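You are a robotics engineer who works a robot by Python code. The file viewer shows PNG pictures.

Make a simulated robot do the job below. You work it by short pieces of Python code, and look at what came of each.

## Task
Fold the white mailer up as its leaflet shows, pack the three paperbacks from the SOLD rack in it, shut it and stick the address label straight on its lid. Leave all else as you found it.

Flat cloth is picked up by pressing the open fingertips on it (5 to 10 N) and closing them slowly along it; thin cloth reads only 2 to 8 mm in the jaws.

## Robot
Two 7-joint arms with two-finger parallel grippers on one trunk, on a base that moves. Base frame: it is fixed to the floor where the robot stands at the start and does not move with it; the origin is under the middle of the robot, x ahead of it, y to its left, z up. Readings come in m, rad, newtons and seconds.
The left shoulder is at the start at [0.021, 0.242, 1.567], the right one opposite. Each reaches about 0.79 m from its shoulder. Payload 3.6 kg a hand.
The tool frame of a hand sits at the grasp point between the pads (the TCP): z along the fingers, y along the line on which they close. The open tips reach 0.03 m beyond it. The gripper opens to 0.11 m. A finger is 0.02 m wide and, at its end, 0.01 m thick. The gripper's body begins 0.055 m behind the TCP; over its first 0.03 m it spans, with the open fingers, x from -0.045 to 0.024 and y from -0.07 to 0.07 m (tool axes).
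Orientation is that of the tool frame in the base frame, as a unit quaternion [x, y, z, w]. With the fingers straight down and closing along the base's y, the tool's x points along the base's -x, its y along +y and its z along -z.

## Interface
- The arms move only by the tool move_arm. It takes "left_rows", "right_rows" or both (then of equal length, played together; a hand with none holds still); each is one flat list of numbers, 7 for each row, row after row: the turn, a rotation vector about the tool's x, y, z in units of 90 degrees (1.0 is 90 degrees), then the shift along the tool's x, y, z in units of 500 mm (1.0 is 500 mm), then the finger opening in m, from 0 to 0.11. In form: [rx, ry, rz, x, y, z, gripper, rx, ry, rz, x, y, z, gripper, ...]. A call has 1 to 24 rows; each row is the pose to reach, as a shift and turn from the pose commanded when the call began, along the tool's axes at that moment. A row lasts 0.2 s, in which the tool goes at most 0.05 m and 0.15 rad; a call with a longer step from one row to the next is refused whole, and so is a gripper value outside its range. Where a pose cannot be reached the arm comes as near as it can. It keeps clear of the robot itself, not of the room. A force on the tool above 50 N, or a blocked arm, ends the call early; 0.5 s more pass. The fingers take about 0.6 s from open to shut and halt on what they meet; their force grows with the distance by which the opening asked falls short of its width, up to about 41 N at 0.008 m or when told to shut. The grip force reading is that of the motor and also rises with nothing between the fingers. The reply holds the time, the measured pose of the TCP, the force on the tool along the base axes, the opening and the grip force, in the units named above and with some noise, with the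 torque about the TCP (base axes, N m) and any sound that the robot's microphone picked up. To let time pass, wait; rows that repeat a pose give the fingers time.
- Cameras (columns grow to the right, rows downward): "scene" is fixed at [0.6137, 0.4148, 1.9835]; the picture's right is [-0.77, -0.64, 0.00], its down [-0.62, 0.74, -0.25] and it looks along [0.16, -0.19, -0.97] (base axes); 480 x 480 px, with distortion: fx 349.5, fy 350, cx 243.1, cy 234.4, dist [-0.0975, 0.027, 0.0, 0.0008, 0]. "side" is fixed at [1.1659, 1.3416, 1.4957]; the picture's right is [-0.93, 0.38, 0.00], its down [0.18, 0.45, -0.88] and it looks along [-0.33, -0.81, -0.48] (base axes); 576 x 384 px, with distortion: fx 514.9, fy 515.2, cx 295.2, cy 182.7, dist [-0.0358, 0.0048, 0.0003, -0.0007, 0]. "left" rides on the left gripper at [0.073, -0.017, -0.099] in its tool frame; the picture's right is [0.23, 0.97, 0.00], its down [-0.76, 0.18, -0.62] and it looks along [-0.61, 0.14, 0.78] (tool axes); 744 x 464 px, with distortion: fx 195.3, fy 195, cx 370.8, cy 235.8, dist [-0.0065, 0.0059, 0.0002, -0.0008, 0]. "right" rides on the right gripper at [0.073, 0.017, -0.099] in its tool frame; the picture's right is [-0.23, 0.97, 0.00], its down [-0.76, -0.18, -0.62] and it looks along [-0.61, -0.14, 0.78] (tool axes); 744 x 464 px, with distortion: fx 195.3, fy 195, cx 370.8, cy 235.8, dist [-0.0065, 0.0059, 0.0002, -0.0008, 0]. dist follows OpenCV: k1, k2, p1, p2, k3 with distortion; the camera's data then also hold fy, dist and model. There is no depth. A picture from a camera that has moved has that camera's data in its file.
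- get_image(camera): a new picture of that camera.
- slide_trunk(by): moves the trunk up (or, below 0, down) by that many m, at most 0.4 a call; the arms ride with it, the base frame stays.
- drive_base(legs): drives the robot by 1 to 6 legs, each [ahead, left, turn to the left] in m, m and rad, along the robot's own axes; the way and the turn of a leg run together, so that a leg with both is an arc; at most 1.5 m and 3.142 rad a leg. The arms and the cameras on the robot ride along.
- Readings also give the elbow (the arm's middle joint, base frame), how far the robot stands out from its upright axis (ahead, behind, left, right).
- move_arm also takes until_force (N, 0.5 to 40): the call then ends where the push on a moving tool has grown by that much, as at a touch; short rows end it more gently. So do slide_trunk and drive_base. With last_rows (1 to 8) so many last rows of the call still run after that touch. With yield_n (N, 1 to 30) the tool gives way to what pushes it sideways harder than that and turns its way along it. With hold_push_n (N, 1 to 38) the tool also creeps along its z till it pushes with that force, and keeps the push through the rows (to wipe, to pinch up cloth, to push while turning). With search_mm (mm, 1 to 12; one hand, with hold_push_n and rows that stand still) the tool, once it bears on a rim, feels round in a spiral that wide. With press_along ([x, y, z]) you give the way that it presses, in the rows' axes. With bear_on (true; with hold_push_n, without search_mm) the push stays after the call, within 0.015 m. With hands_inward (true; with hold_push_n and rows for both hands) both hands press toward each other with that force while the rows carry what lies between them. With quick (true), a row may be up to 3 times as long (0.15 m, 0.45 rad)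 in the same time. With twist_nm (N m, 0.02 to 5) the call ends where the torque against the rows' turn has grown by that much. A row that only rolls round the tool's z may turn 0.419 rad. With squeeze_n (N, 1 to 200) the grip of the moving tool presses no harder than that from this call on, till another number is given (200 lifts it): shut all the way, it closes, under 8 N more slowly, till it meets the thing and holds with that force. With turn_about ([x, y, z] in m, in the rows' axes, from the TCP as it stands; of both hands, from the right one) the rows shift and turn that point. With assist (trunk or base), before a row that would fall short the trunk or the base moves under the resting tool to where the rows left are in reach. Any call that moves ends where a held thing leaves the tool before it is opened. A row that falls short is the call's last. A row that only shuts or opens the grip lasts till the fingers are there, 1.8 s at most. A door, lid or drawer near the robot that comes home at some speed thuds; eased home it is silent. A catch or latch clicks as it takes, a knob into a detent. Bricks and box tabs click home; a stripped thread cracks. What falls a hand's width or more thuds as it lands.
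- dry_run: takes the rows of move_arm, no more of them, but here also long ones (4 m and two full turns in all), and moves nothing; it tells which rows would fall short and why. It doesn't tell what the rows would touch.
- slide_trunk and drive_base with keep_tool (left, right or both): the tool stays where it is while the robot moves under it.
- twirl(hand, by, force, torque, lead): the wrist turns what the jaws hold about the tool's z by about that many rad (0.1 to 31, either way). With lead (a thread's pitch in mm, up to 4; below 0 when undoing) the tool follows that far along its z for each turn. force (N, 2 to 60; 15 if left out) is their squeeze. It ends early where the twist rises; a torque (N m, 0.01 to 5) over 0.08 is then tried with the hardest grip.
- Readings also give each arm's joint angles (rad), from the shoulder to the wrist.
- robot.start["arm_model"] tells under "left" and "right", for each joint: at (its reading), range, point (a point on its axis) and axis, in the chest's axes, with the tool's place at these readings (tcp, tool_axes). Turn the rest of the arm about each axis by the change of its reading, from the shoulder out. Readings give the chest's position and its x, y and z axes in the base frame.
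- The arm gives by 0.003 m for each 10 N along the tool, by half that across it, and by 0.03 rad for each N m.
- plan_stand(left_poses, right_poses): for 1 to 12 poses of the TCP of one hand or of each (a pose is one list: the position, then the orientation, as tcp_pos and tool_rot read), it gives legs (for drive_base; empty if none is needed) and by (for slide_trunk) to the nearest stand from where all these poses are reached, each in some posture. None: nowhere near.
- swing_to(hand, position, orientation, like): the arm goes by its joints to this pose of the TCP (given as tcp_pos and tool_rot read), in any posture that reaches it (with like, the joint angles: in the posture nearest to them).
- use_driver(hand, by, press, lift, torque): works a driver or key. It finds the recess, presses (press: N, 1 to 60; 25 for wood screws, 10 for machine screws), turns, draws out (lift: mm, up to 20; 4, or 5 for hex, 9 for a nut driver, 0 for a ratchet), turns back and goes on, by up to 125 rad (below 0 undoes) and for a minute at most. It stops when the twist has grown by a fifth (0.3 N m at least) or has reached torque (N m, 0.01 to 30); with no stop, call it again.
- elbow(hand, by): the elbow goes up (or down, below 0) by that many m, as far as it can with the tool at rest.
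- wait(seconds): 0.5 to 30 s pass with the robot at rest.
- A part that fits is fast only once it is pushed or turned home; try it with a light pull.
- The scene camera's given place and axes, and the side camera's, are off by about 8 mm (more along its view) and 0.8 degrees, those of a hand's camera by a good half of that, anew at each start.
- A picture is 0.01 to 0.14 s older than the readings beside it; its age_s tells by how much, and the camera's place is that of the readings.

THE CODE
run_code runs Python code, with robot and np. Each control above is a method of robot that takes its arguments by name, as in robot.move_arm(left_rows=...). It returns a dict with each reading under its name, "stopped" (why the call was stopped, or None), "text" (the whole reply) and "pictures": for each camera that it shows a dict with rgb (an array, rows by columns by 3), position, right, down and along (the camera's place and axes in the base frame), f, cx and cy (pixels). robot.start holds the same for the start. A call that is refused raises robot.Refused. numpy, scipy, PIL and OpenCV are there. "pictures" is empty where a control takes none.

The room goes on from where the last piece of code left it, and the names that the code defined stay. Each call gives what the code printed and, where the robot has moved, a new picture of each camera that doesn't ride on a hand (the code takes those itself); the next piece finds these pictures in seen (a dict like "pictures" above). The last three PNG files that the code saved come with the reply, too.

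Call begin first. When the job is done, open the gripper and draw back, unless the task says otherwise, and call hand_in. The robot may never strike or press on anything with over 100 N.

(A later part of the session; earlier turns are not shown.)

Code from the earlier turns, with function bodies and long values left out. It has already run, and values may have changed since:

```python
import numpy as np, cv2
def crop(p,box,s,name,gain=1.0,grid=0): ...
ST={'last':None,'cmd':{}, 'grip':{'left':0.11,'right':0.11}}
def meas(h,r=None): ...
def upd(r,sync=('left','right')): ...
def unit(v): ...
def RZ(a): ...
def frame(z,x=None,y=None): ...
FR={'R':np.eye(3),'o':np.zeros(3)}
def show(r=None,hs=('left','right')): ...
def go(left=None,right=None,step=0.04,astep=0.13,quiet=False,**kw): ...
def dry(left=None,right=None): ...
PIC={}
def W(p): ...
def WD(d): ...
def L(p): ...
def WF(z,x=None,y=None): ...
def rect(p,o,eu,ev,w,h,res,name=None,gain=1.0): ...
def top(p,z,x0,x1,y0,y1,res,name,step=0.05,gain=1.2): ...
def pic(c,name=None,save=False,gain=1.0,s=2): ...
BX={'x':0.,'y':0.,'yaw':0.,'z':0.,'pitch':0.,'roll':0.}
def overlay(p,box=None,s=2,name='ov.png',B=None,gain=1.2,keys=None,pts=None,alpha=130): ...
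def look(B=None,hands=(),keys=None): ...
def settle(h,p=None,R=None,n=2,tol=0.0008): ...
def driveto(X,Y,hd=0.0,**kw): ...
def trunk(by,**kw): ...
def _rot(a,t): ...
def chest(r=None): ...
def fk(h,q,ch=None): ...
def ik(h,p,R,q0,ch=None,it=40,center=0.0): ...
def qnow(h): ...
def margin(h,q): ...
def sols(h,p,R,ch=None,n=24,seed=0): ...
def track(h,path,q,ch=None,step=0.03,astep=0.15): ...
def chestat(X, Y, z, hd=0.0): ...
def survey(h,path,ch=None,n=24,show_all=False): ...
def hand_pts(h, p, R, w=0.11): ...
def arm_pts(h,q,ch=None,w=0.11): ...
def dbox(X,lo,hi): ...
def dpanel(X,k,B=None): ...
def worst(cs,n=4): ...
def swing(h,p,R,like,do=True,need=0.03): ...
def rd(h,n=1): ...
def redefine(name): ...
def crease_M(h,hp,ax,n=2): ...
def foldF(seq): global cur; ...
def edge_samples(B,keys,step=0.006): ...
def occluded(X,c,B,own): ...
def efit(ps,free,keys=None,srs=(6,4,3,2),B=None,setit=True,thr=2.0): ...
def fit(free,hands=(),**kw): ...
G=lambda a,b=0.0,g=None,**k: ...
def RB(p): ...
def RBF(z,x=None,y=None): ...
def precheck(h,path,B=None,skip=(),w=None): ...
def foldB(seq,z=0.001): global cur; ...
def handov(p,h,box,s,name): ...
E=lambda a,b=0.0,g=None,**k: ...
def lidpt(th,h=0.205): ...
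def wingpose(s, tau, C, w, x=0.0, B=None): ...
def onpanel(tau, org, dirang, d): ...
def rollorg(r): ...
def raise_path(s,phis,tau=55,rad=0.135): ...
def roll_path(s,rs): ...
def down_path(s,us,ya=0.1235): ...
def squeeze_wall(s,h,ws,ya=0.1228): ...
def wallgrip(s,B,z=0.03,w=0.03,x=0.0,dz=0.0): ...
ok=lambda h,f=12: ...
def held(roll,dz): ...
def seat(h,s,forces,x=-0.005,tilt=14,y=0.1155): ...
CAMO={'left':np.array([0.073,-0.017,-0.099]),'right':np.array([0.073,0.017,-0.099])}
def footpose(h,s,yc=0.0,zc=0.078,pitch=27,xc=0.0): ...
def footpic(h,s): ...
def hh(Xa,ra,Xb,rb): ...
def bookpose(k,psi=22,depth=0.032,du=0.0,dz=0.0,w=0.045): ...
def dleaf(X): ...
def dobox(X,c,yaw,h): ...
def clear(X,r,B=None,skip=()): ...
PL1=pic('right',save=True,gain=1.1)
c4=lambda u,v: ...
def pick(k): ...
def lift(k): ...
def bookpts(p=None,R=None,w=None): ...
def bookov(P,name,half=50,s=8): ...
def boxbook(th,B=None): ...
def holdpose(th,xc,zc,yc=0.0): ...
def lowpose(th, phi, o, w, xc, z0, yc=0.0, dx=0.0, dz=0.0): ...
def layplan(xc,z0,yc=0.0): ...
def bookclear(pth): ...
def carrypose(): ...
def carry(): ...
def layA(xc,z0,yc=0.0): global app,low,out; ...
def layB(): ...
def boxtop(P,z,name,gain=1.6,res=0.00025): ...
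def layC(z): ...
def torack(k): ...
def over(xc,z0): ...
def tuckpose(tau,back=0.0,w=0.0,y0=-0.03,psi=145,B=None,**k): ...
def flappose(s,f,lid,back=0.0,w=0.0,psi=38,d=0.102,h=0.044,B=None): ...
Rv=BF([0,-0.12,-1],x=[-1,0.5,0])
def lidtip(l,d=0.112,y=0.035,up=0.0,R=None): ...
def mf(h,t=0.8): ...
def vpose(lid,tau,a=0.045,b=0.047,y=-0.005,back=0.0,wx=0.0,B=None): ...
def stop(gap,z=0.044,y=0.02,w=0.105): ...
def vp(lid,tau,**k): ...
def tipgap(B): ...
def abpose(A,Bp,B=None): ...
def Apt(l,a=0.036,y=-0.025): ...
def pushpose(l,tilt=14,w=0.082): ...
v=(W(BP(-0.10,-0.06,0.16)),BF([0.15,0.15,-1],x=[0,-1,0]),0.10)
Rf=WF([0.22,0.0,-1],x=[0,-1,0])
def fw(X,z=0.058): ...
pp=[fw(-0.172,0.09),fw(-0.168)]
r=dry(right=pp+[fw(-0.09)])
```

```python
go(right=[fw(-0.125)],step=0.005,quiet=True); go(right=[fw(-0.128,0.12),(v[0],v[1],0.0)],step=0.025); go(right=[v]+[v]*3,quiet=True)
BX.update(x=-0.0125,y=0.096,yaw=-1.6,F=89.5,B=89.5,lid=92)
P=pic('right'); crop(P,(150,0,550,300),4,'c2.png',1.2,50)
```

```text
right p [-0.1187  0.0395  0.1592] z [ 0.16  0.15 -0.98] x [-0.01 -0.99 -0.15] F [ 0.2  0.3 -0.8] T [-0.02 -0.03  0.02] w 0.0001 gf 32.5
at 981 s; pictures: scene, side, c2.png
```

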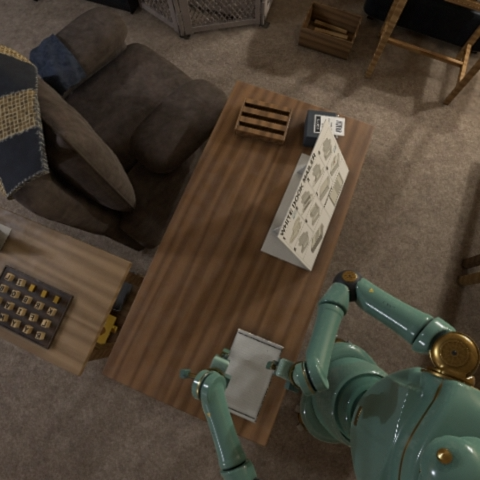

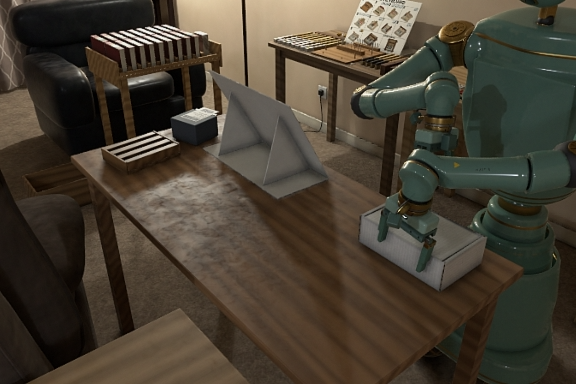

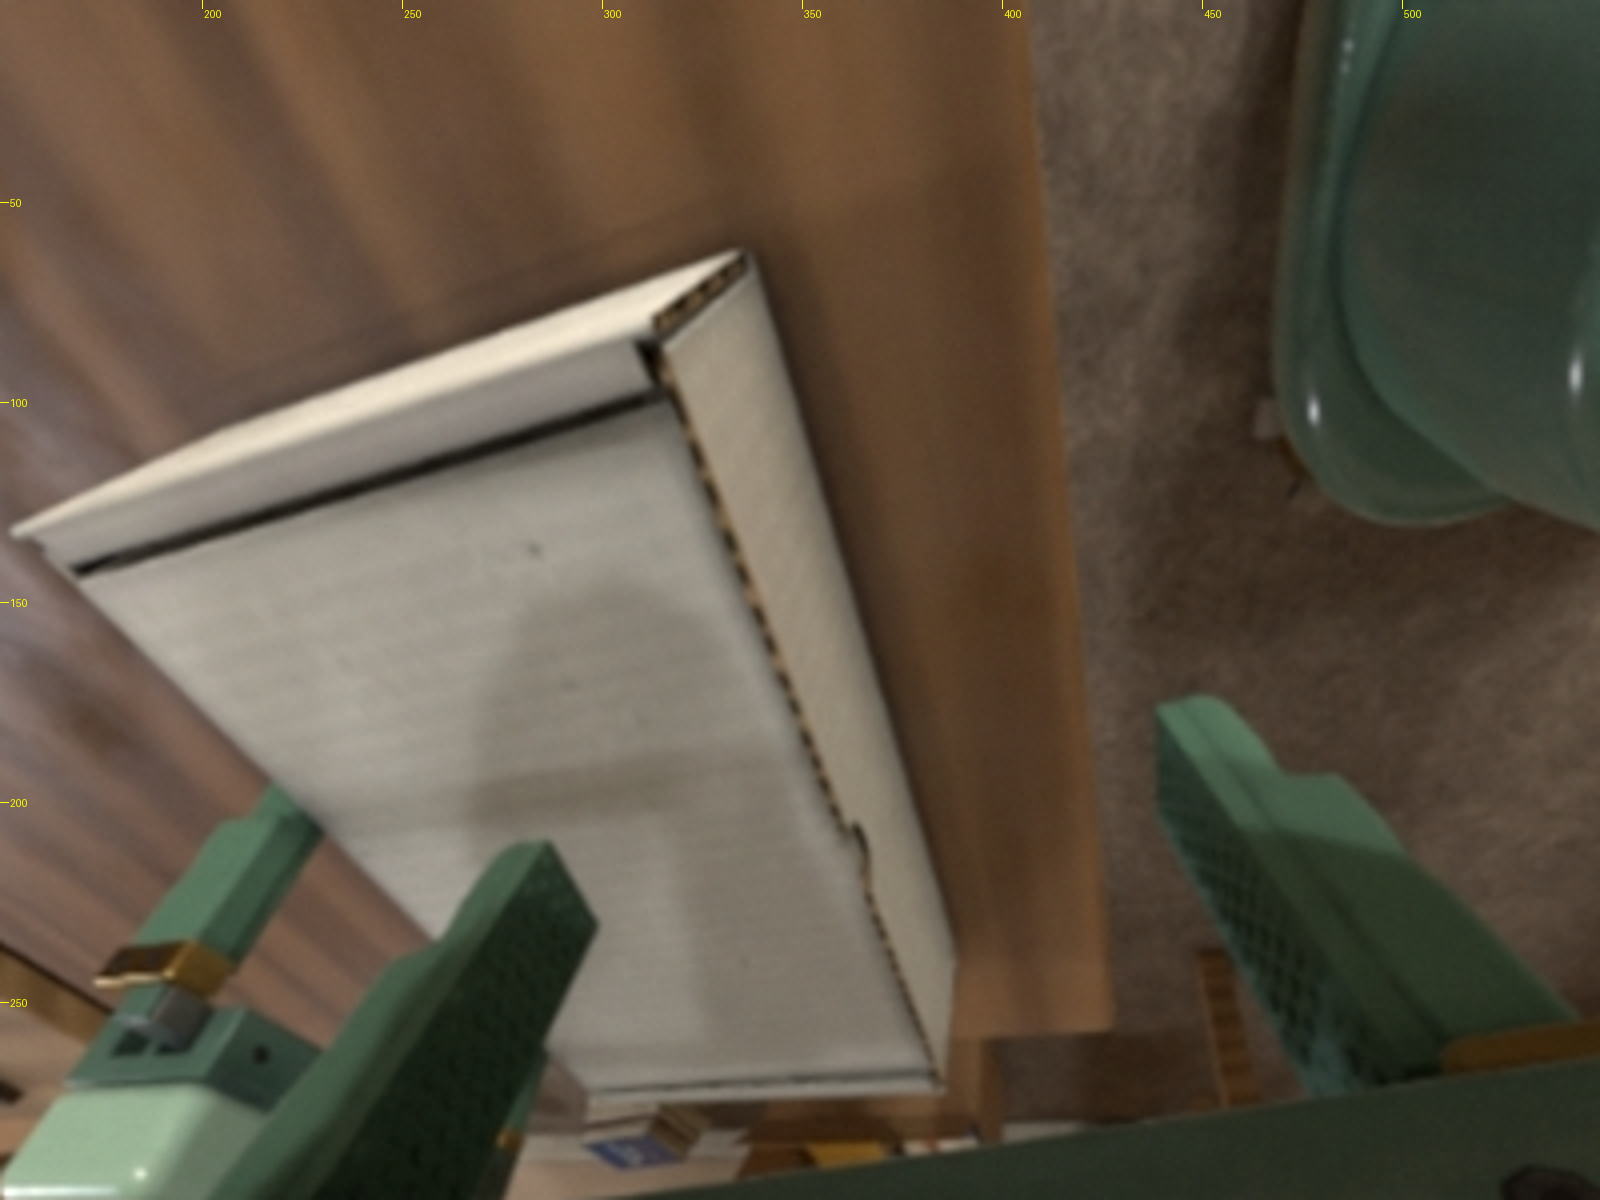

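```python
go(right=[(W(BP(-0.08,-0.20,0.22)),BF([0.3,0.05,-1],x=[-1,-1,0]),0.05)],quiet=True)
p,R=ST['cmd']['left']
pL=[(p+WD([0.012,0,0]),R,0.105),(p+WD([0.014,0,0.10]),R,0.105),(W(BP(0.06,0.05,0.19)),BF([0.05,-0.15,-1],x=[-0.1,1,0]),0.0),(W(BP(0.0,0.06,0.19)),Rv,0.0),(W(BP(0.02,0.03,0.19)),BF([0,0,-1],x=[-1,0,0]),0.0)]
precheck('left',pL,arm=True); go(left=pL,step=0.03); go(left=[(None,None,0.0)]*3,squeeze_n=200)
fit('x y yaw',hands=('left',),srs=(4,3,2)); P=PIC['left']; boxtop(P,0.077,'c1.png',1.2)
```

```text
ik err 0.0 marg 0.51 qend [ 1.94  0.27 -1.83  1.47  2.27 -1.66  1.65]
  clear [('B', 0.011), ('lid', 0.012), ('books', 0.017), ('dL', 0.023)]
  arm [('lid', 0.137), ('B', 0.139), ('ML', 0.145), ('dL', 0.146)]
left p [0.0072 0.1269 0.1909] z [ 0.  0. -1.] x [-1.    0.03 -0.  ] F [-0.9 -0.   0.2] T [ 0.03 -0.02  0.01] w 0.0 gf 20.2
left p [0.0081 0.1264 0.19  ] z [ 0.01  0.   -1.  ] x [-1.    0.03 -0.01] F [ 0.6  0.2 -0.1] T [ 0.02  0.03 -0.03] w 0.0 gf 20.6
fit {'x': -0.0104, 'y': 0.1023, 'yaw': 0.0} med px 0.36 n 179
at 990 s; pictures: scene, side, c1.png
```

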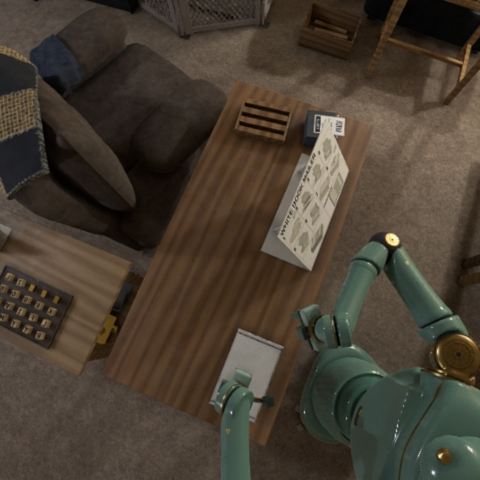

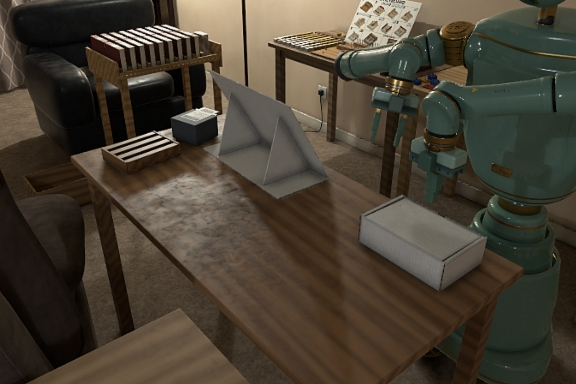

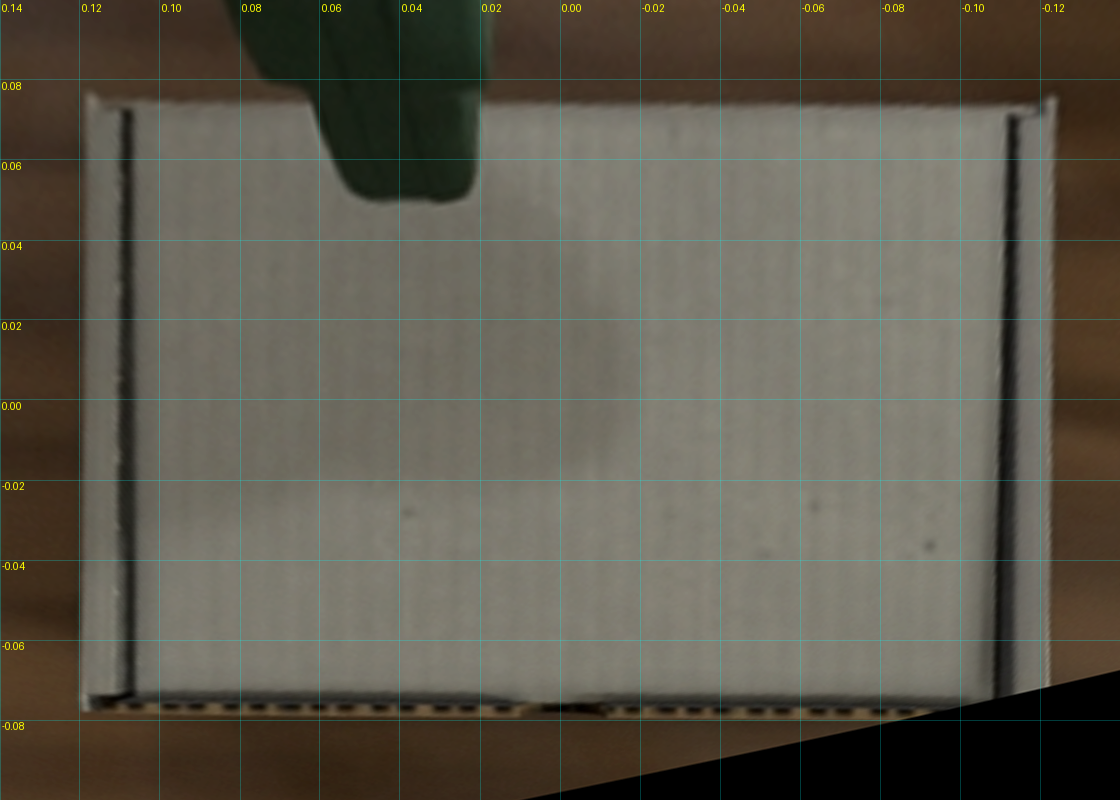

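```python
BX.update(x=-0.0115,y=0.1003,yaw=-0.4)
def seat2(h,s,forces,x=-0.01,y=0.1215):
    R=BF([0,0,-1],x=[-1,0,0]); a=tipP(BP(x,s*y,0.088),R)
    go(**{h:[(tipP(BP(x,s*y,0.125),R),R,0.0),(a,R,0.0)]},quiet=True,step=0.03); settle(h,a,R)
    if ST['last'][h+'_grip_width']>0.002: print('not shut'); return
    go(**{h:[(tipP(BP(x,s*y,0.07),R),R,0.0)]},step=0.002,until_force=2,quiet=True)
    for f in forces:
        p,R_=ST['cmd'][h]; go(**{h:[(p,R_)]*5},hold_push_n=f,press_along=[float(v) for v in R_.T@[0,0,-1.]])
    p,R_=ST['cmd'][h]; go(**{h:[(p+[0,0,0.012],R_,0.0)]},quiet=True,step=0.006); upd(robot.wait(seconds=0.5),sync=(h,))
    go(**{h:[(tipP(BP(x,s*y,0.125),R),R,0.0)]},quiet=True)
seat2('left',1,(4,12,26))
Xr,rr=arm_pts('right',qnow('right')); R=BF([0,0,-1],x=[-1,0,0]); print(hh(*hand_pts('left',tipP(BP(-0.01,-0.1215,0.125),R),R,0),Xr,rr))
```

```text
left p [-0.0207  0.2226  0.116 ] z [-0.    0.01 -1.  ] x [-1.    0.01  0.  ] F [-0.4  0.   0. ] T [-0.03  0.01 -0.01] w 0.0 gf 20.4
  >> stopped in row 8 (left hand): the force on the tool changed by as much as was asked; the commanded pose now lies on the row's line, as far along as the tool got
left p [-0.021   0.2192  0.1062] z [ 0.    0.01 -1.  ] x [-1.    0.01 -0.  ] F [0.5 0.7 2. ] T [0.02 0.   0.01] w 0.0 gf 19.8
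left p [-0.021   0.219   0.1061] z [ 0.    0.01 -1.  ] x [-1.    0.01 -0.  ] F [ 1.  -0.  12.5] T [-0.03  0.08  0.  ] w 0.0 gf 20.5
left p [-0.0201  0.2187  0.1055] z [ 0. -0. -1.] x [-1.    0.01 -0.  ] F [-3.2  2.  25.5] T [ 0.03  0.13 -0.01] w 0.0 gf 20.0
  off left 0.0115 0.006
(0.001, 62, 35)
at 1001 s; pictures: scene, side
```

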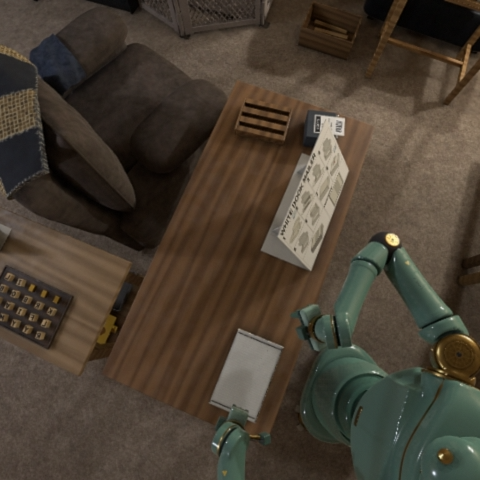

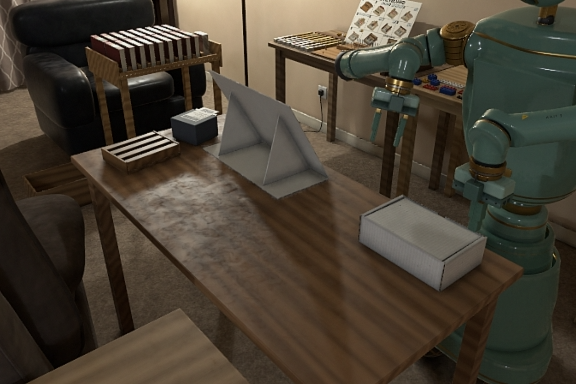

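```python
upd(robot.wait(seconds=0.5))
go(left=[(W([-0.05,0.33,0.20]),WF([0,0,-1],x=[-1,0.2,0]),0.05)],quiet=True)
R=BF([0,0,-1],x=[-1,0,0]); pp=[(tipP(BP(-0.01,-0.14,0.16),R),R,0.0)]
precheck('right',pp,arm=True); go(right=pp,squeeze_n=200); seat2('right',-1,(4,12,26))
```

```text
ik err 0.0 marg 0.21 qend [ 1.59  0.51 -1.35  1.71  2.18 -2.14  1.89]
  clear [('MR', 0.084), ('SR', 0.085), ('IR', 0.086), ('eFR', 0.087)]
  arm [('leaf', 0.113), ('MR', 0.255), ('SR', 0.257), ('IR', 0.258)]
right p [-0.0244 -0.0393  0.1908] z [-0.  0. -1.] x [-1.    0.01  0.  ] F [ 0.  -0.9  1.1] T [-0.02  0.02 -0.01] w 0.0 gf 30.1
right p [-0.0231 -0.0232  0.1189] z [ 0.  0. -1.] x [-1.    0.01  0.  ] F [-0.9 -0.4  0.4] T [-0.03  0.01  0.01] w 0.0 gf 30.6
  >> stopped in row 9 (right hand): the force on the tool changed by as much as was asked; the commanded pose now lies on the row's line, as far along as the tool got
right p [-0.0245 -0.0226  0.1056] z [ 0.  0. -1.] x [-1.    0.01 -0.  ] F [1.4 0.4 3.9] T [-0.   -0.04  0.  ] w 0.0 gf 30.4
right p [-0.0246 -0.0226  0.1054] z [ 0.  0. -1.] x [-1.    0.01 -0.  ] F [ 1.  -2.  12.2] T [-0.07  0.02  0.02] w 0.0 gf 30.4
right p [-0.0246 -0.022   0.1052] z [ 0.01  0.01 -1.  ] x [-1.    0.01 -0.01] F [-1.3 -0.2 25.3] T [ 0.05  0.06 -0.03] w 0.0 gf 30.6
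  off right 0.0116 0.007
at 1016 s; pictures: scene, side
```

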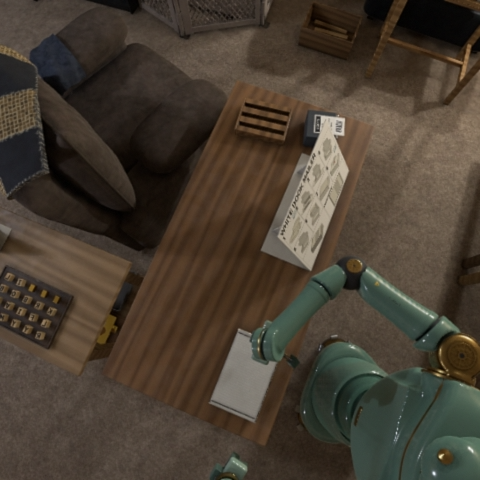

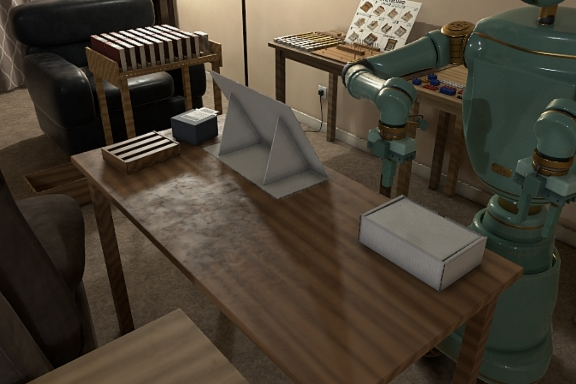

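```python
upd(robot.wait(seconds=0.5))
pl_=[(W([-0.13,0.55,0.16]),WF([0.1,0.1,-1],x=[-1,0.0,0]),0.05),(W([-0.34,0.56,0.0]),WF([0.1,0.1,-1],x=[-1,0.0,0]),0.05)]
pr_=[(W([-0.08,-0.10,0.24]),WF([0.3,0,-1],x=[-1,0,0]),0.10),(W([-0.13,-0.17,0.30]),WF([0.4,0,-1],x=[-1,0,0]),0.10)]
precheck('left',pl_,arm=True); precheck('right',pr_,arm=True); dry(left=pl_); dry(right=pr_)
go(left=pl_); go(right=pr_)
driveto(-0.56,-0.40,0)
vw=(W([-0.085,-0.645,0.215]),WF([0.45,0,-1],x=[-1,0,0]),0.11)
precheck('right',[vw],arm=True); dry(right=[vw]); print(L(vw[0]+vw[1]@CAMO['right']))
```

```text
ik err 0.0 marg 0.18 qend [ 1.61  2.07 -2.34  2.31  1.01 -1.    0.84]
  clear [('SL', 0.129), ('ML', 0.129), ('eFL', 0.132), ('IL', 0.133)]
  arm [('ML', 0.283), ('SL', 0.284), ('IL', 0.286), ('eFL', 0.287)]
  ik err 0.0 marg 0.08 qend [ 1.79  1.14 -1.2   2.44  2.24 -2.1   1.96]
  clear [('lid', 0.062), ('MR', 0.07), ('dR', 0.07), ('IR', 0.071)]
  arm [('leaf', 0.114), ('MR', 0.22), ('SR', 0.221), ('IR', 0.222)]
dry: every row is in reach
dry: every row is in reach
left p [-0.3408  0.5604  0.0037] z [ 0.1   0.1  -0.99] x [-0.99  0.01 -0.1 ] F [0.9 0.  0.6] T [-0.02  0.03  0.02] w 0.0493 gf 0.0
right p [-0.1312 -0.167   0.298 ] z [ 0.38 -0.   -0.93] x [-0.93 -0.   -0.38] F [-0.3  0.5 -0.2] T [ 0.02 -0.03  0.  ] w 0.1 gf 0.0
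base L [-0.5561 -0.385 ] hd 0.3 chest [-0.4894 -0.3839  0.3869] elb [-0.6087  0.1397  0.3877] [-0.3073 -0.8963  0.3916]
  ik err 0.0 marg 0.07 qend [ 1.41  1.1  -1.15  2.27  1.75 -1.9   1.72]
  clear [('leaf', 0.054), ('disp', 0.145), ('table', 0.185), ('rack', 0.271)]
  arm [('leaf', 0.186), ('disp', 0.303), ('table', 0.318), ('rack', 0.433)]
dry: every row is in reach
[-0.1922 -0.628   0.2753]
at 1025 s; pictures: scene, side
```

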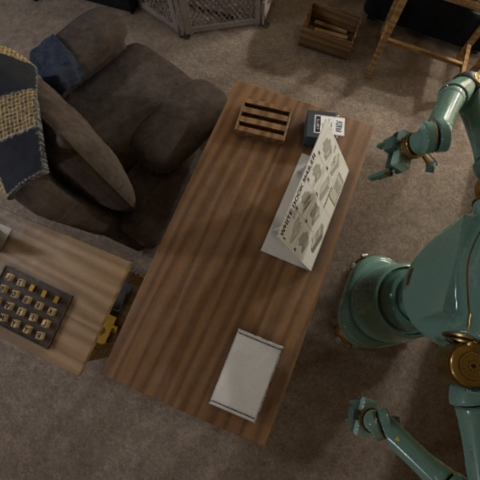

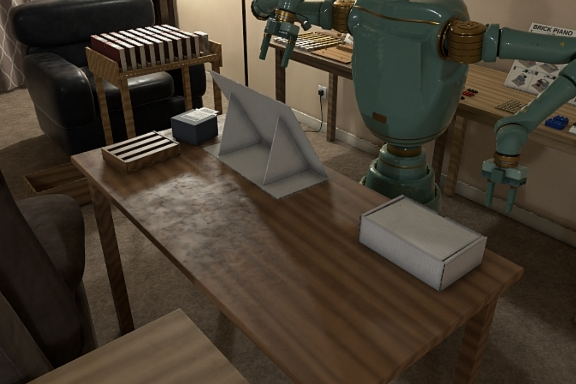

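```python
vw=(W([-0.12,-0.645,0.12]),WF([0.40,0,-1],x=[-1,0,0]),0.11)
precheck('right',[vw],arm=True); r=dry(right=[vw])
if 'every row' in r['text']:
    go(right=[vw],step=0.03); upd(robot.wait(seconds=0.5)); P=pic('right')
    o=np.array([0.0417,-0.47,0.259]); dn=unit([-0.1002-0.045,0,-0.259])
    rect(P,W(o+dn*0.09),WD([-0.03,-1,0]),WD(dn),0.28,0.21,0.0002,'c1.png',1.3)
```

```text
ik err 0.0 marg 0.05 qend [ 1.17  1.15 -1.25  2.33  1.42 -1.7   1.7 ]
  clear [('leaf', 0.04), ('table', 0.09), ('disp', 0.111), ('rack', 0.267)]
  arm [('leaf', 0.166), ('table', 0.252), ('disp', 0.257), ('rack', 0.394)]
dry: every row is in reach
right p [-0.1175 -0.6436  0.1191] z [ 0.37 -0.   -0.93] x [-0.93 -0.   -0.37] F [-0.7  0.7  0.4] T [-0.04  0.02  0.  ] w 0.11 gf 0.1
at 1027 s; pictures: scene, side, c1.png
```

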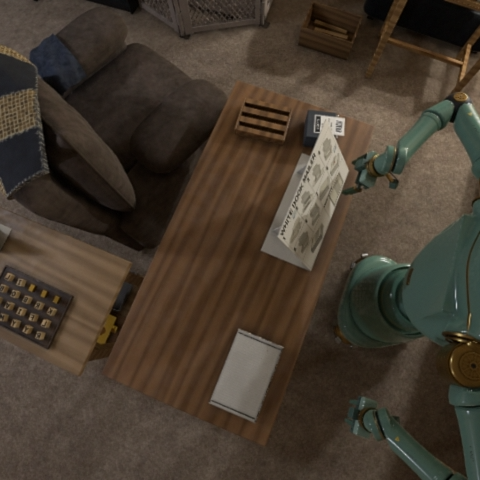

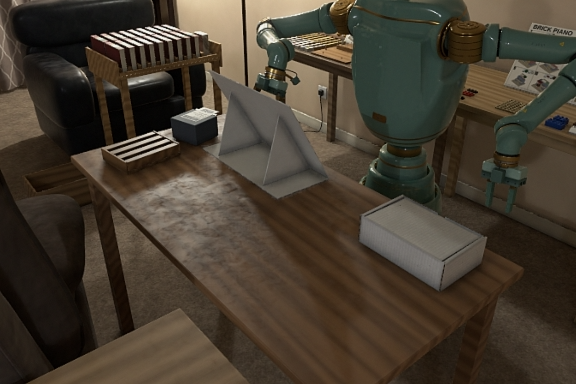

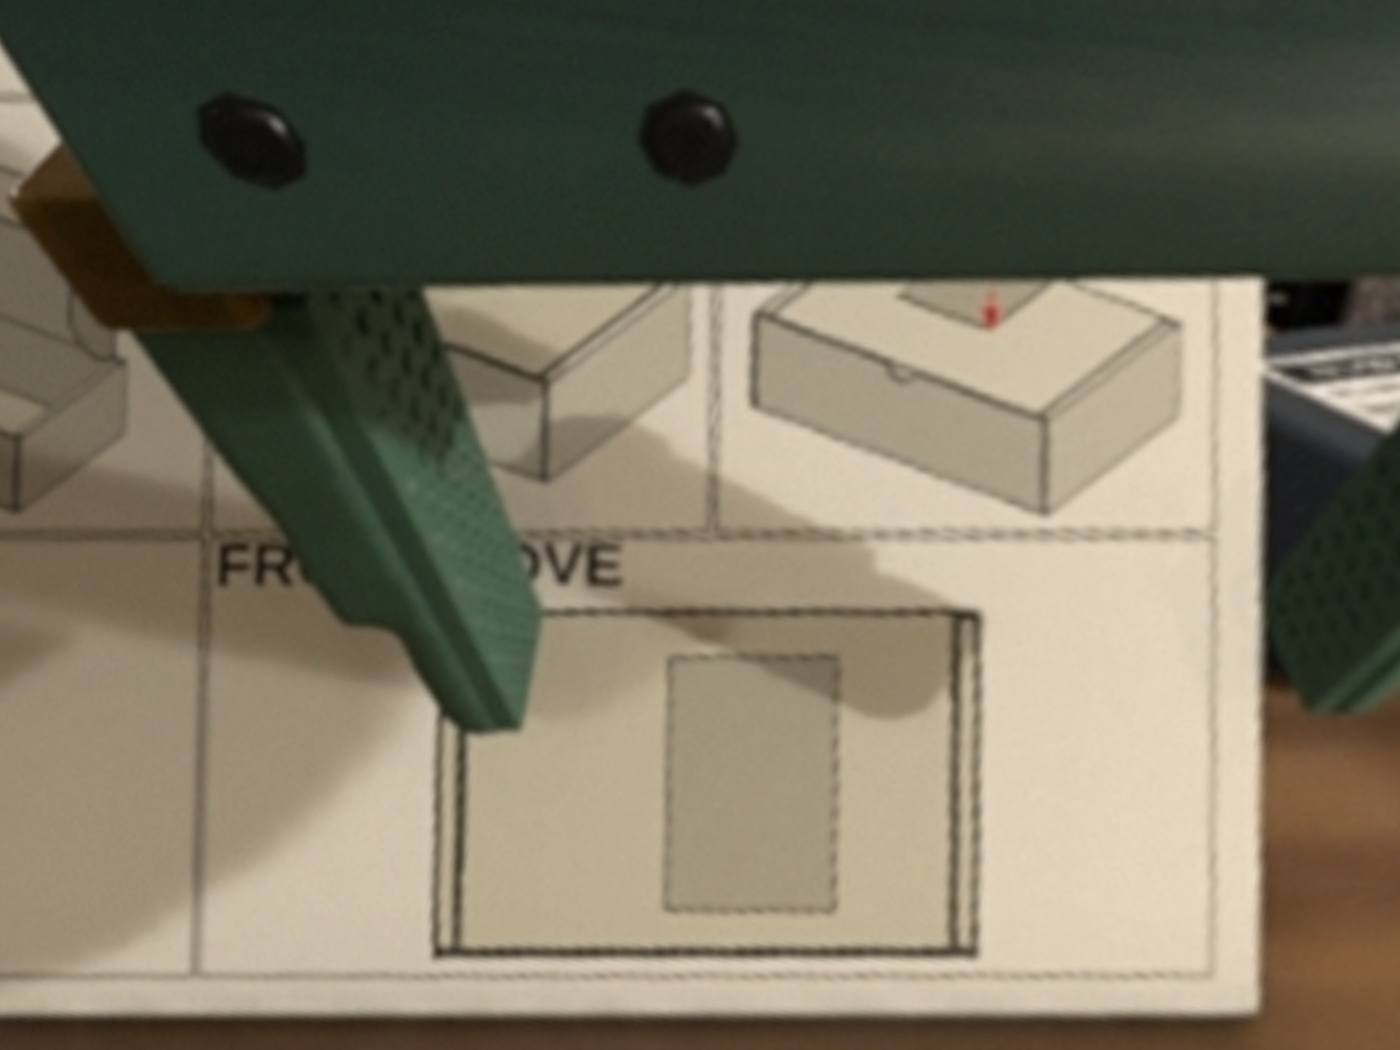

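```python
go(right=pr_[1:] and [(W([-0.165,-0.645,0.28]),WF([0.45,0,-1],x=[-1,0,0]),0.06)],quiet=True)
LB=dict(c=np.array([0.0205,-0.8395,0.076]),yaw=15.3)
def lpose(u,pitch=6,dz=0.0,w=0.03,dv=0.0):
    # fingertips u along the label from its near end
    Rl_=RZ(LB['yaw']); t=np.radians(pitch); R=FR['R']@Rl_@frame([np.cos(t),0,-np.sin(t)],x=[0,-1,0])
    return (tipP(LB['c']+Rl_@[-0.0575+u,dv,dz],R),R,w)
top(PL1,0.076,-0.08,0.14,-0.93,-0.74,0.0002,'c1.png',step=0.02,gain=1.1)
for Xb,Yb in ((-0.6,-0.6),(-0.66,-0.65),(-0.66,-0.75),(-0.7,-0.7)):
    ch=chestat(Xb,Yb,0.387); print(Xb,Yb); survey('right',[lpose(-0.06,20,0.05)[:2],lpose(-0.03)[:2],lpose(0.02)[:2],lpose(-0.05,6,0.06)[:2]],ch,n=8)
print(worst([clear(*hand_pts('right',*lpose(0.02)))]))
```

```text
>> right hand out of reach, approached as far as the arm can: row 4 (row 4: joint 4 at its end (1 is at the shoulder); short by 0.007 m and 0.0 rad)
  off right 0.0391 0.025
-0.6 -0.6
  err 0.000 marg 0.23 jump 0.24 q0 [ 0.92  1.34 -1.4   2.28 -0.23 -0.83  0.35] q1 [ 0.75  1.28 -1.32  2.18 -0.71 -0.9   0.71] elb [-0.45 -1.14  0.31] [-0.45 -1.13  0.29]
  err 0.000 marg 0.04 jump 0.27 q0 [ 0.04 -0.03  0.34  2.28 -2.83  1.27  0.65] q1 [-0.06  0.08  0.26  2.18 -2.43  0.77  0.67] elb [-0.54 -0.85  0.07] [-0.57 -0.87  0.08]
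-0.66 -0.65
  err 0.000 marg 0.39 jump 0.23 q0 [ 1.12  1.1  -1.5   2.13 -0.02 -0.91  0.25] q1 [ 0.92  1.05 -1.37  2.03 -0.51 -0.9   0.53] elb [-0.44 -1.16  0.29] [-0.45 -1.15  0.25]
-0.66 -0.75
  err 0.000 marg 0.40 jump 0.19 q0 [ 1.33  0.79 -1.74  2.11  0.13 -1.28  0.44] q1 [ 1.16  0.77 -1.67  2.02 -0.28 -1.26  0.58] elb [-0.36 -1.19  0.28] [-0.38 -1.19  0.25]
-0.7 -0.7
  err 0.000 marg 0.52 jump 0.23 q0 [ 1.26  0.9  -1.59  1.99  0.07 -0.99  0.27] q1 [ 1.06  0.86 -1.46  1.9  -0.39 -0.96  0.49] elb [-0.43 -1.17  0.28] [-0.44 -1.16  0.24]
[('disp', 0.001), ('table', 0.018), ('leaf', 0.091), ('rack', 0.19)]
at 1029 s; pictures: scene, side, c1.png
```

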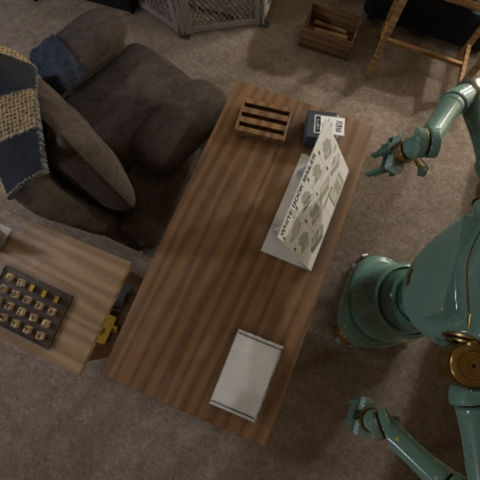

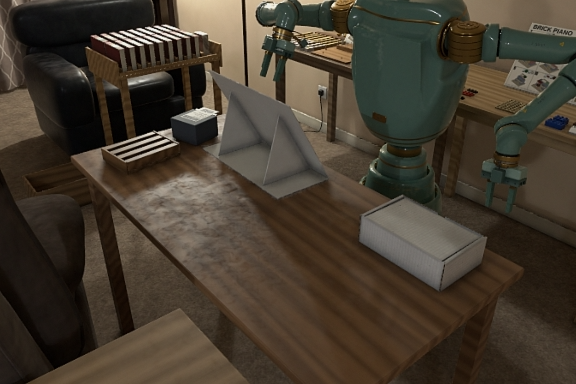

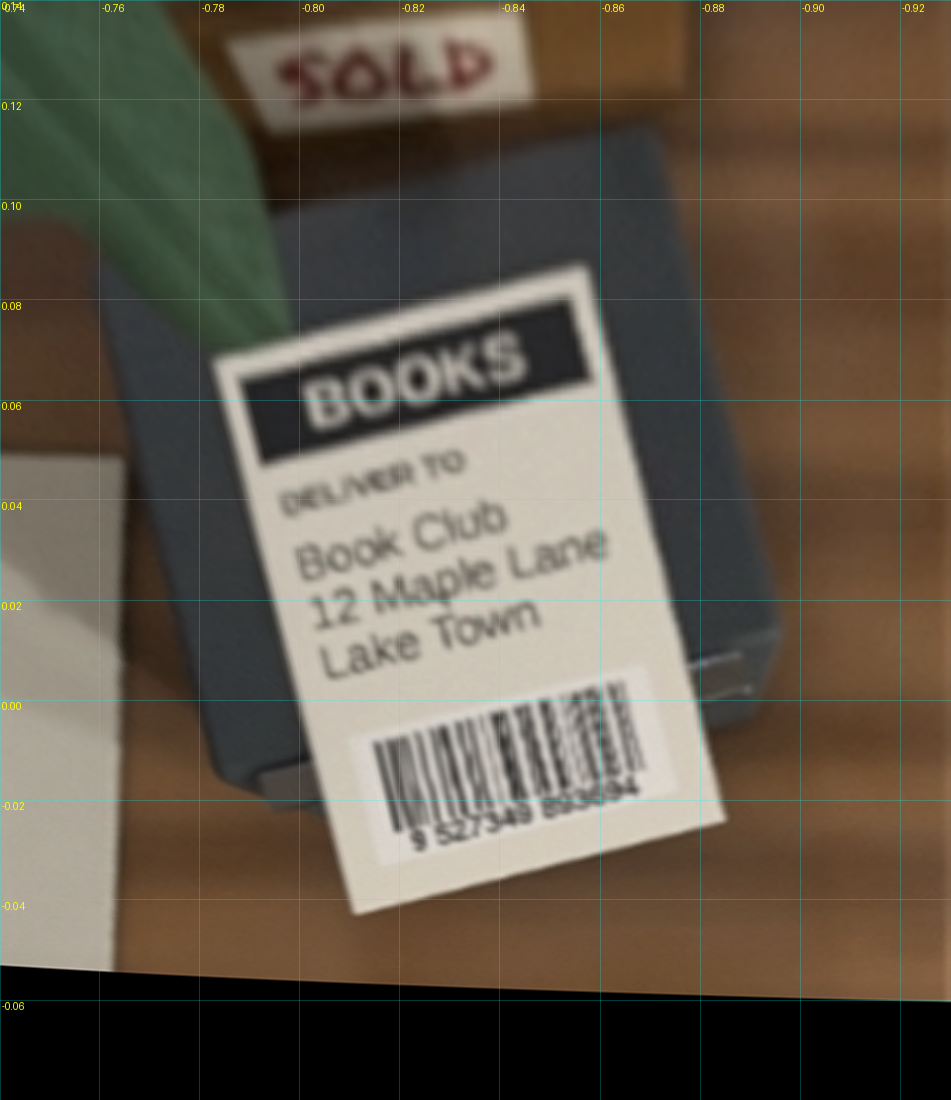

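```python
LB=dict(c=np.array([0.0222,-0.8345,0.076]),yaw=14.2)
driveto(-0.63,-0.66,0)
pp=[(W([-0.17,-0.89,0.22]),WF([0.7,0.15,-0.7],x=[-0.3,-1,-0.3]),0.04),lpose(-0.07,15,0.04,0.04),lpose(-0.025,6,0.0,0.04)]
precheck('right',pp,arm=True); r=dry(right=pp+[lpose(0.017)])
if 'every row' in r['text']:
    go(right=pp,step=0.03); settle('right',*pp[-1][:2]); PL2=pic('right')
    def labpts(c=None,yaw=None):
        c=LB['c'] if c is None else c; yaw=LB['yaw'] if yaw is None else yaw
        return [c+RZ(yaw)@[a*0.0574,b*0.0384,0] for a in (1,-1) for b in (1,-1)]
    overlay(PL2,(220,60,520,300),5,'right.png',keys=[],pts=labpts())
```

```text
base L [-0.6304 -0.6628] hd -0.1 chest [-0.5627 -0.6608  0.385 ] elb [-0.6747 -0.1378  0.3868] [-0.4156 -1.1852  0.3604]
  ik err 0.019 marg 0.03 qend [ 0.72  0.9  -1.27  1.91 -0.67 -0.92  0.55]
  clear [('table', 0.019), ('disp', 0.044), ('leaf', 0.102), ('rack', 0.233)]
  arm [('table', 0.107), ('leaf', 0.182), ('disp', 0.214), ('rack', 0.404)]
dry: right hand would fall short: row 1 (row 1: joint 4 at its end (1 is at the shoulder); short by 0.061 m and 1.065 rad; another posture of the arm reaches the last pose; with assist the robot looks for a place from which the rows are in reach)
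at 1031 s; pictures: scene, side
```

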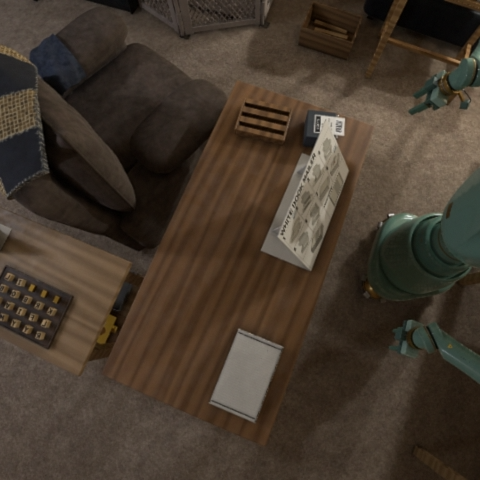

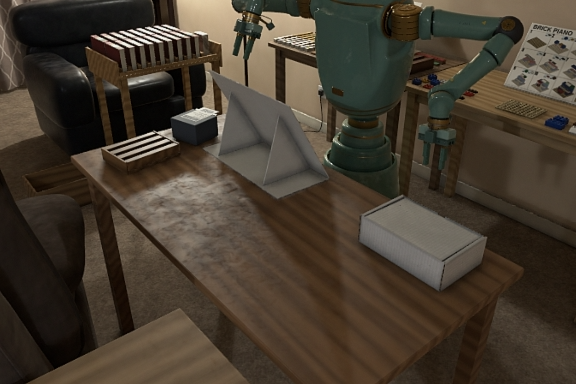

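```python
def labpts(c=None,yaw=None):
    c=LB['c'] if c is None else c; yaw=LB['yaw'] if yaw is None else yaw
    return [c+RZ(yaw)@[a*0.0574,b*0.0384,0] for a in (1,-1) for b in (1,-1)]
pp=[(W([-0.09,-0.90,0.23]),WF([0.45,0.05,-1],x=[-1,-0.3,0]),0.04),(W([-0.07,-0.88,0.20]),WF([0.7,0.15,-0.7],x=[-0.1,-1,-0.1]),0.04),lpose(-0.045,15,0.04,0.04),lpose(-0.02,6,0.0,0.04)]
precheck('right',pp,arm=True); r=dry(right=pp+[lpose(0.017)])
if 'every row' in r['text']:
    go(right=pp,step=0.03); settle('right',*pp[-1][:2]); PL2=pic('right')
    overlay(PL2,(220,60,520,300),5,'right.png',keys=[],pts=labpts())
```

```text
ik err 0.008 marg 0.03 qend [ 0.59  0.85 -1.08  1.9  -0.69 -0.81  0.41]
  clear [('table', 0.018), ('disp', 0.039), ('leaf', 0.1), ('rack', 0.228)]
  arm [('table', 0.104), ('leaf', 0.178), ('disp', 0.209), ('rack', 0.399)]
dry: every row is in reach
right p [-0.0805 -0.8622  0.0787] z [ 0.96  0.25 -0.11] x [ 0.25 -0.97  0.  ] F [-1.3  0.6 -0.4] T [0.03 0.01 0.01] w 0.0406 gf 0.0
right p [-0.0828 -0.8608  0.0799] z [ 0.96  0.25 -0.1 ] x [ 0.25 -0.97 -0.  ] F [0.1 0.2 0. ] T [0.03 0.01 0.02] w 0.0406 gf 0.1
at 1038 s; pictures: scene, side, right.png
```

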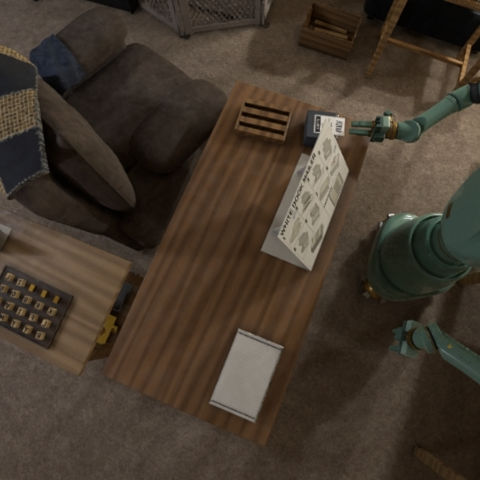

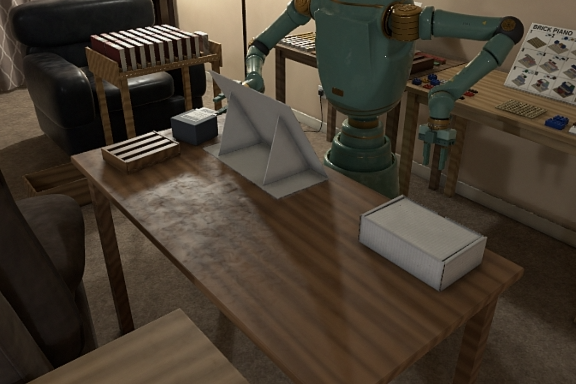

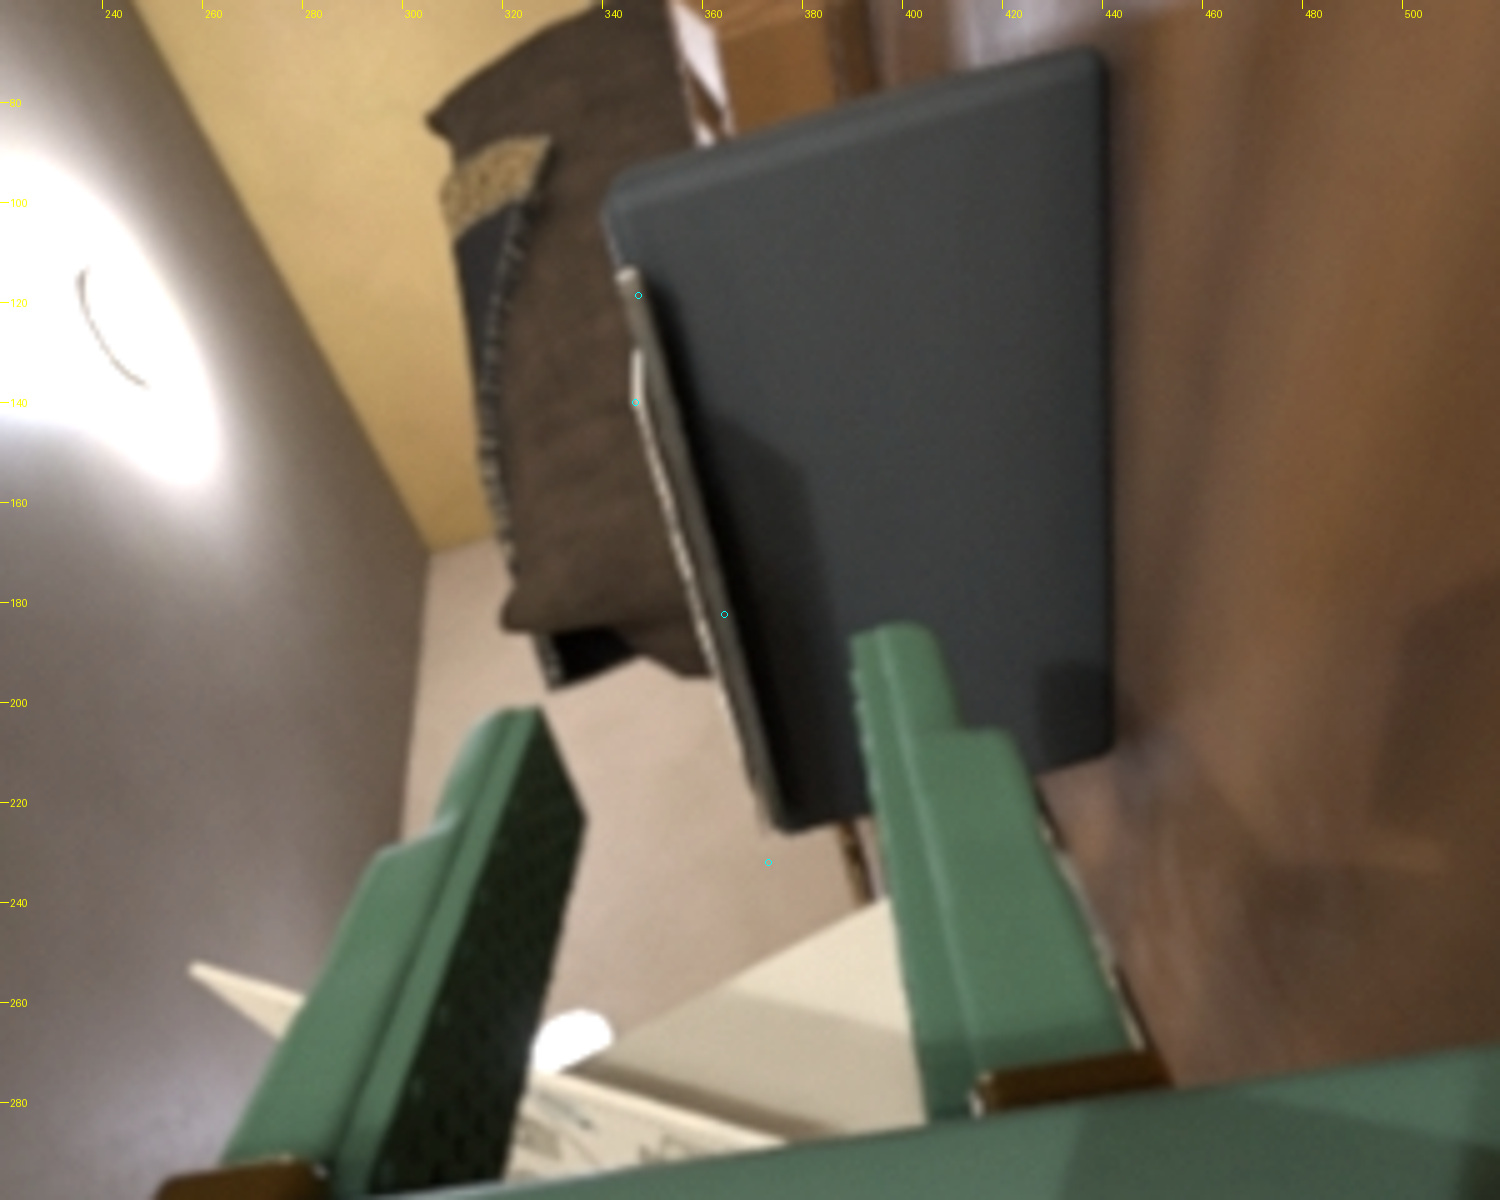

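```python
a=lpose(-0.008,3,0.0,0.022); b=lpose(0.016,3,0.0,0.022)
print(worst([clear(*hand_pts('right',*b))]))
go(right=[a,a,a],step=0.006,quiet=True); go(right=[b],step=0.003,until_force=2.5)
if ST['ok']:
    settle('right',b[0],b[1],n=3,tol=0.0007); P=pic('right'); overlay(P,(280,100,460,280),5,'c1.png',keys=[],pts=labpts())
```

```text
[('disp', 0.001), ('table', 0.013), ('leaf', 0.084), ('rack', 0.191)]
right p [-0.0479 -0.8507  0.0782] z [ 0.97  0.25 -0.05] x [ 0.25 -0.97 -0.  ] F [-0.9 -0.  -0.1] T [-0.04 -0.03  0.01] w 0.0222 gf 0.0
right p [-0.048  -0.8522  0.0784] z [ 0.97  0.25 -0.05] x [ 0.25 -0.97 -0.  ] F [ 0.1 -0.3  0.4] T [-0.02  0.04 -0.02] w 0.0222 gf 0.1
at 1045 s; pictures: scene, side, c1.png
```

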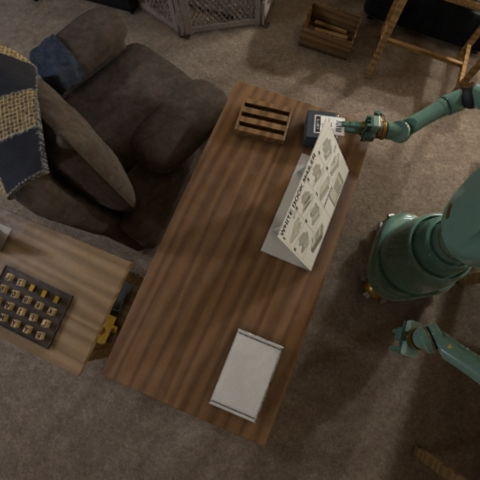

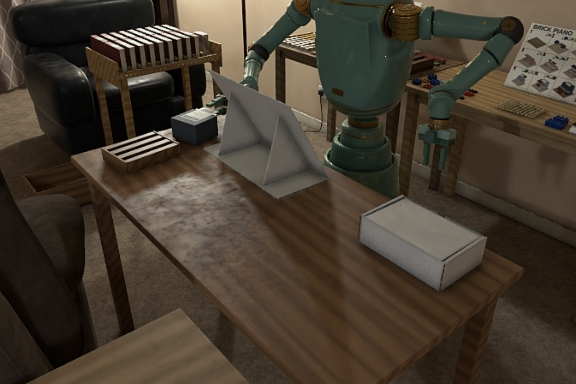

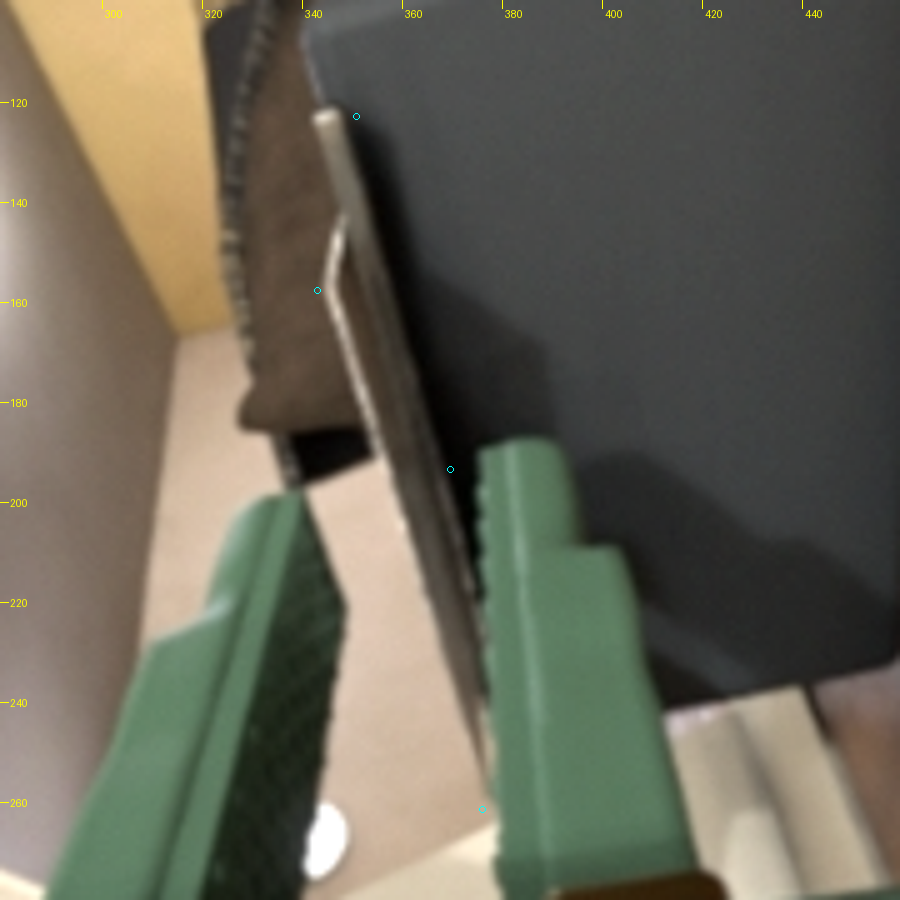

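```python
LB['c'][2]=0.0748
b=lpose(0.016,3,0.0,0.022); settle('right',b[0],b[1],n=2,tol=0.0007)
go(right=[(None,None,0.0)]*8,squeeze_n=30); print(mf('right'))
upd(ST['last'],sync=('right',)); pg,Rg=meas('right')
HL=dict(c=Rg.T@(W(LB['c'])-pg),R=Rg.T@FR['R']@RZ(LB['yaw']))
ul=WD(RZ(LB['yaw'])[:,0])
P=pic('right'); overlay(P,(280,100,460,280),5,'c1.png',keys=[],pts=labpts())
go(right=[(pg+np.array([0,0,0.008])-ul*0.001,Rg,0.0)],step=0.001,until_force=4); print(mf('right'))
P=pic('right'); overlay(P,(280,80,460,280),5,'c2.png',keys=[],pts=labpts())
```

```text
right p [-0.0477 -0.8517  0.075 ] z [ 0.97  0.25 -0.05] x [ 0.25 -0.97 -0.  ] F [-0.7 -0.3  0.7] T [0.01 0.01 0.03] w 0.0222 gf 0.0
right p [-0.0459 -0.8526  0.0771] z [ 0.97  0.25 -0.04] x [ 0.25 -0.97  0.  ] F [ 0.9 -0.2  2.9] T [ 0.08 -0.4   0.02] w 0.0001 gf 38.4
[0.77 0.21 3.22]
right p [-0.0477 -0.8517  0.0841] z [ 0.97  0.25 -0.05] x [ 0.25 -0.97  0.  ] F [ 0.3 -0.2 -0.6] T [ 0.    0.   -0.01] w 0.0001 gf 37.5
[-0.33 -0.28  0.14]
at 1053 s; pictures: scene, side, c1.png, c2.png
```

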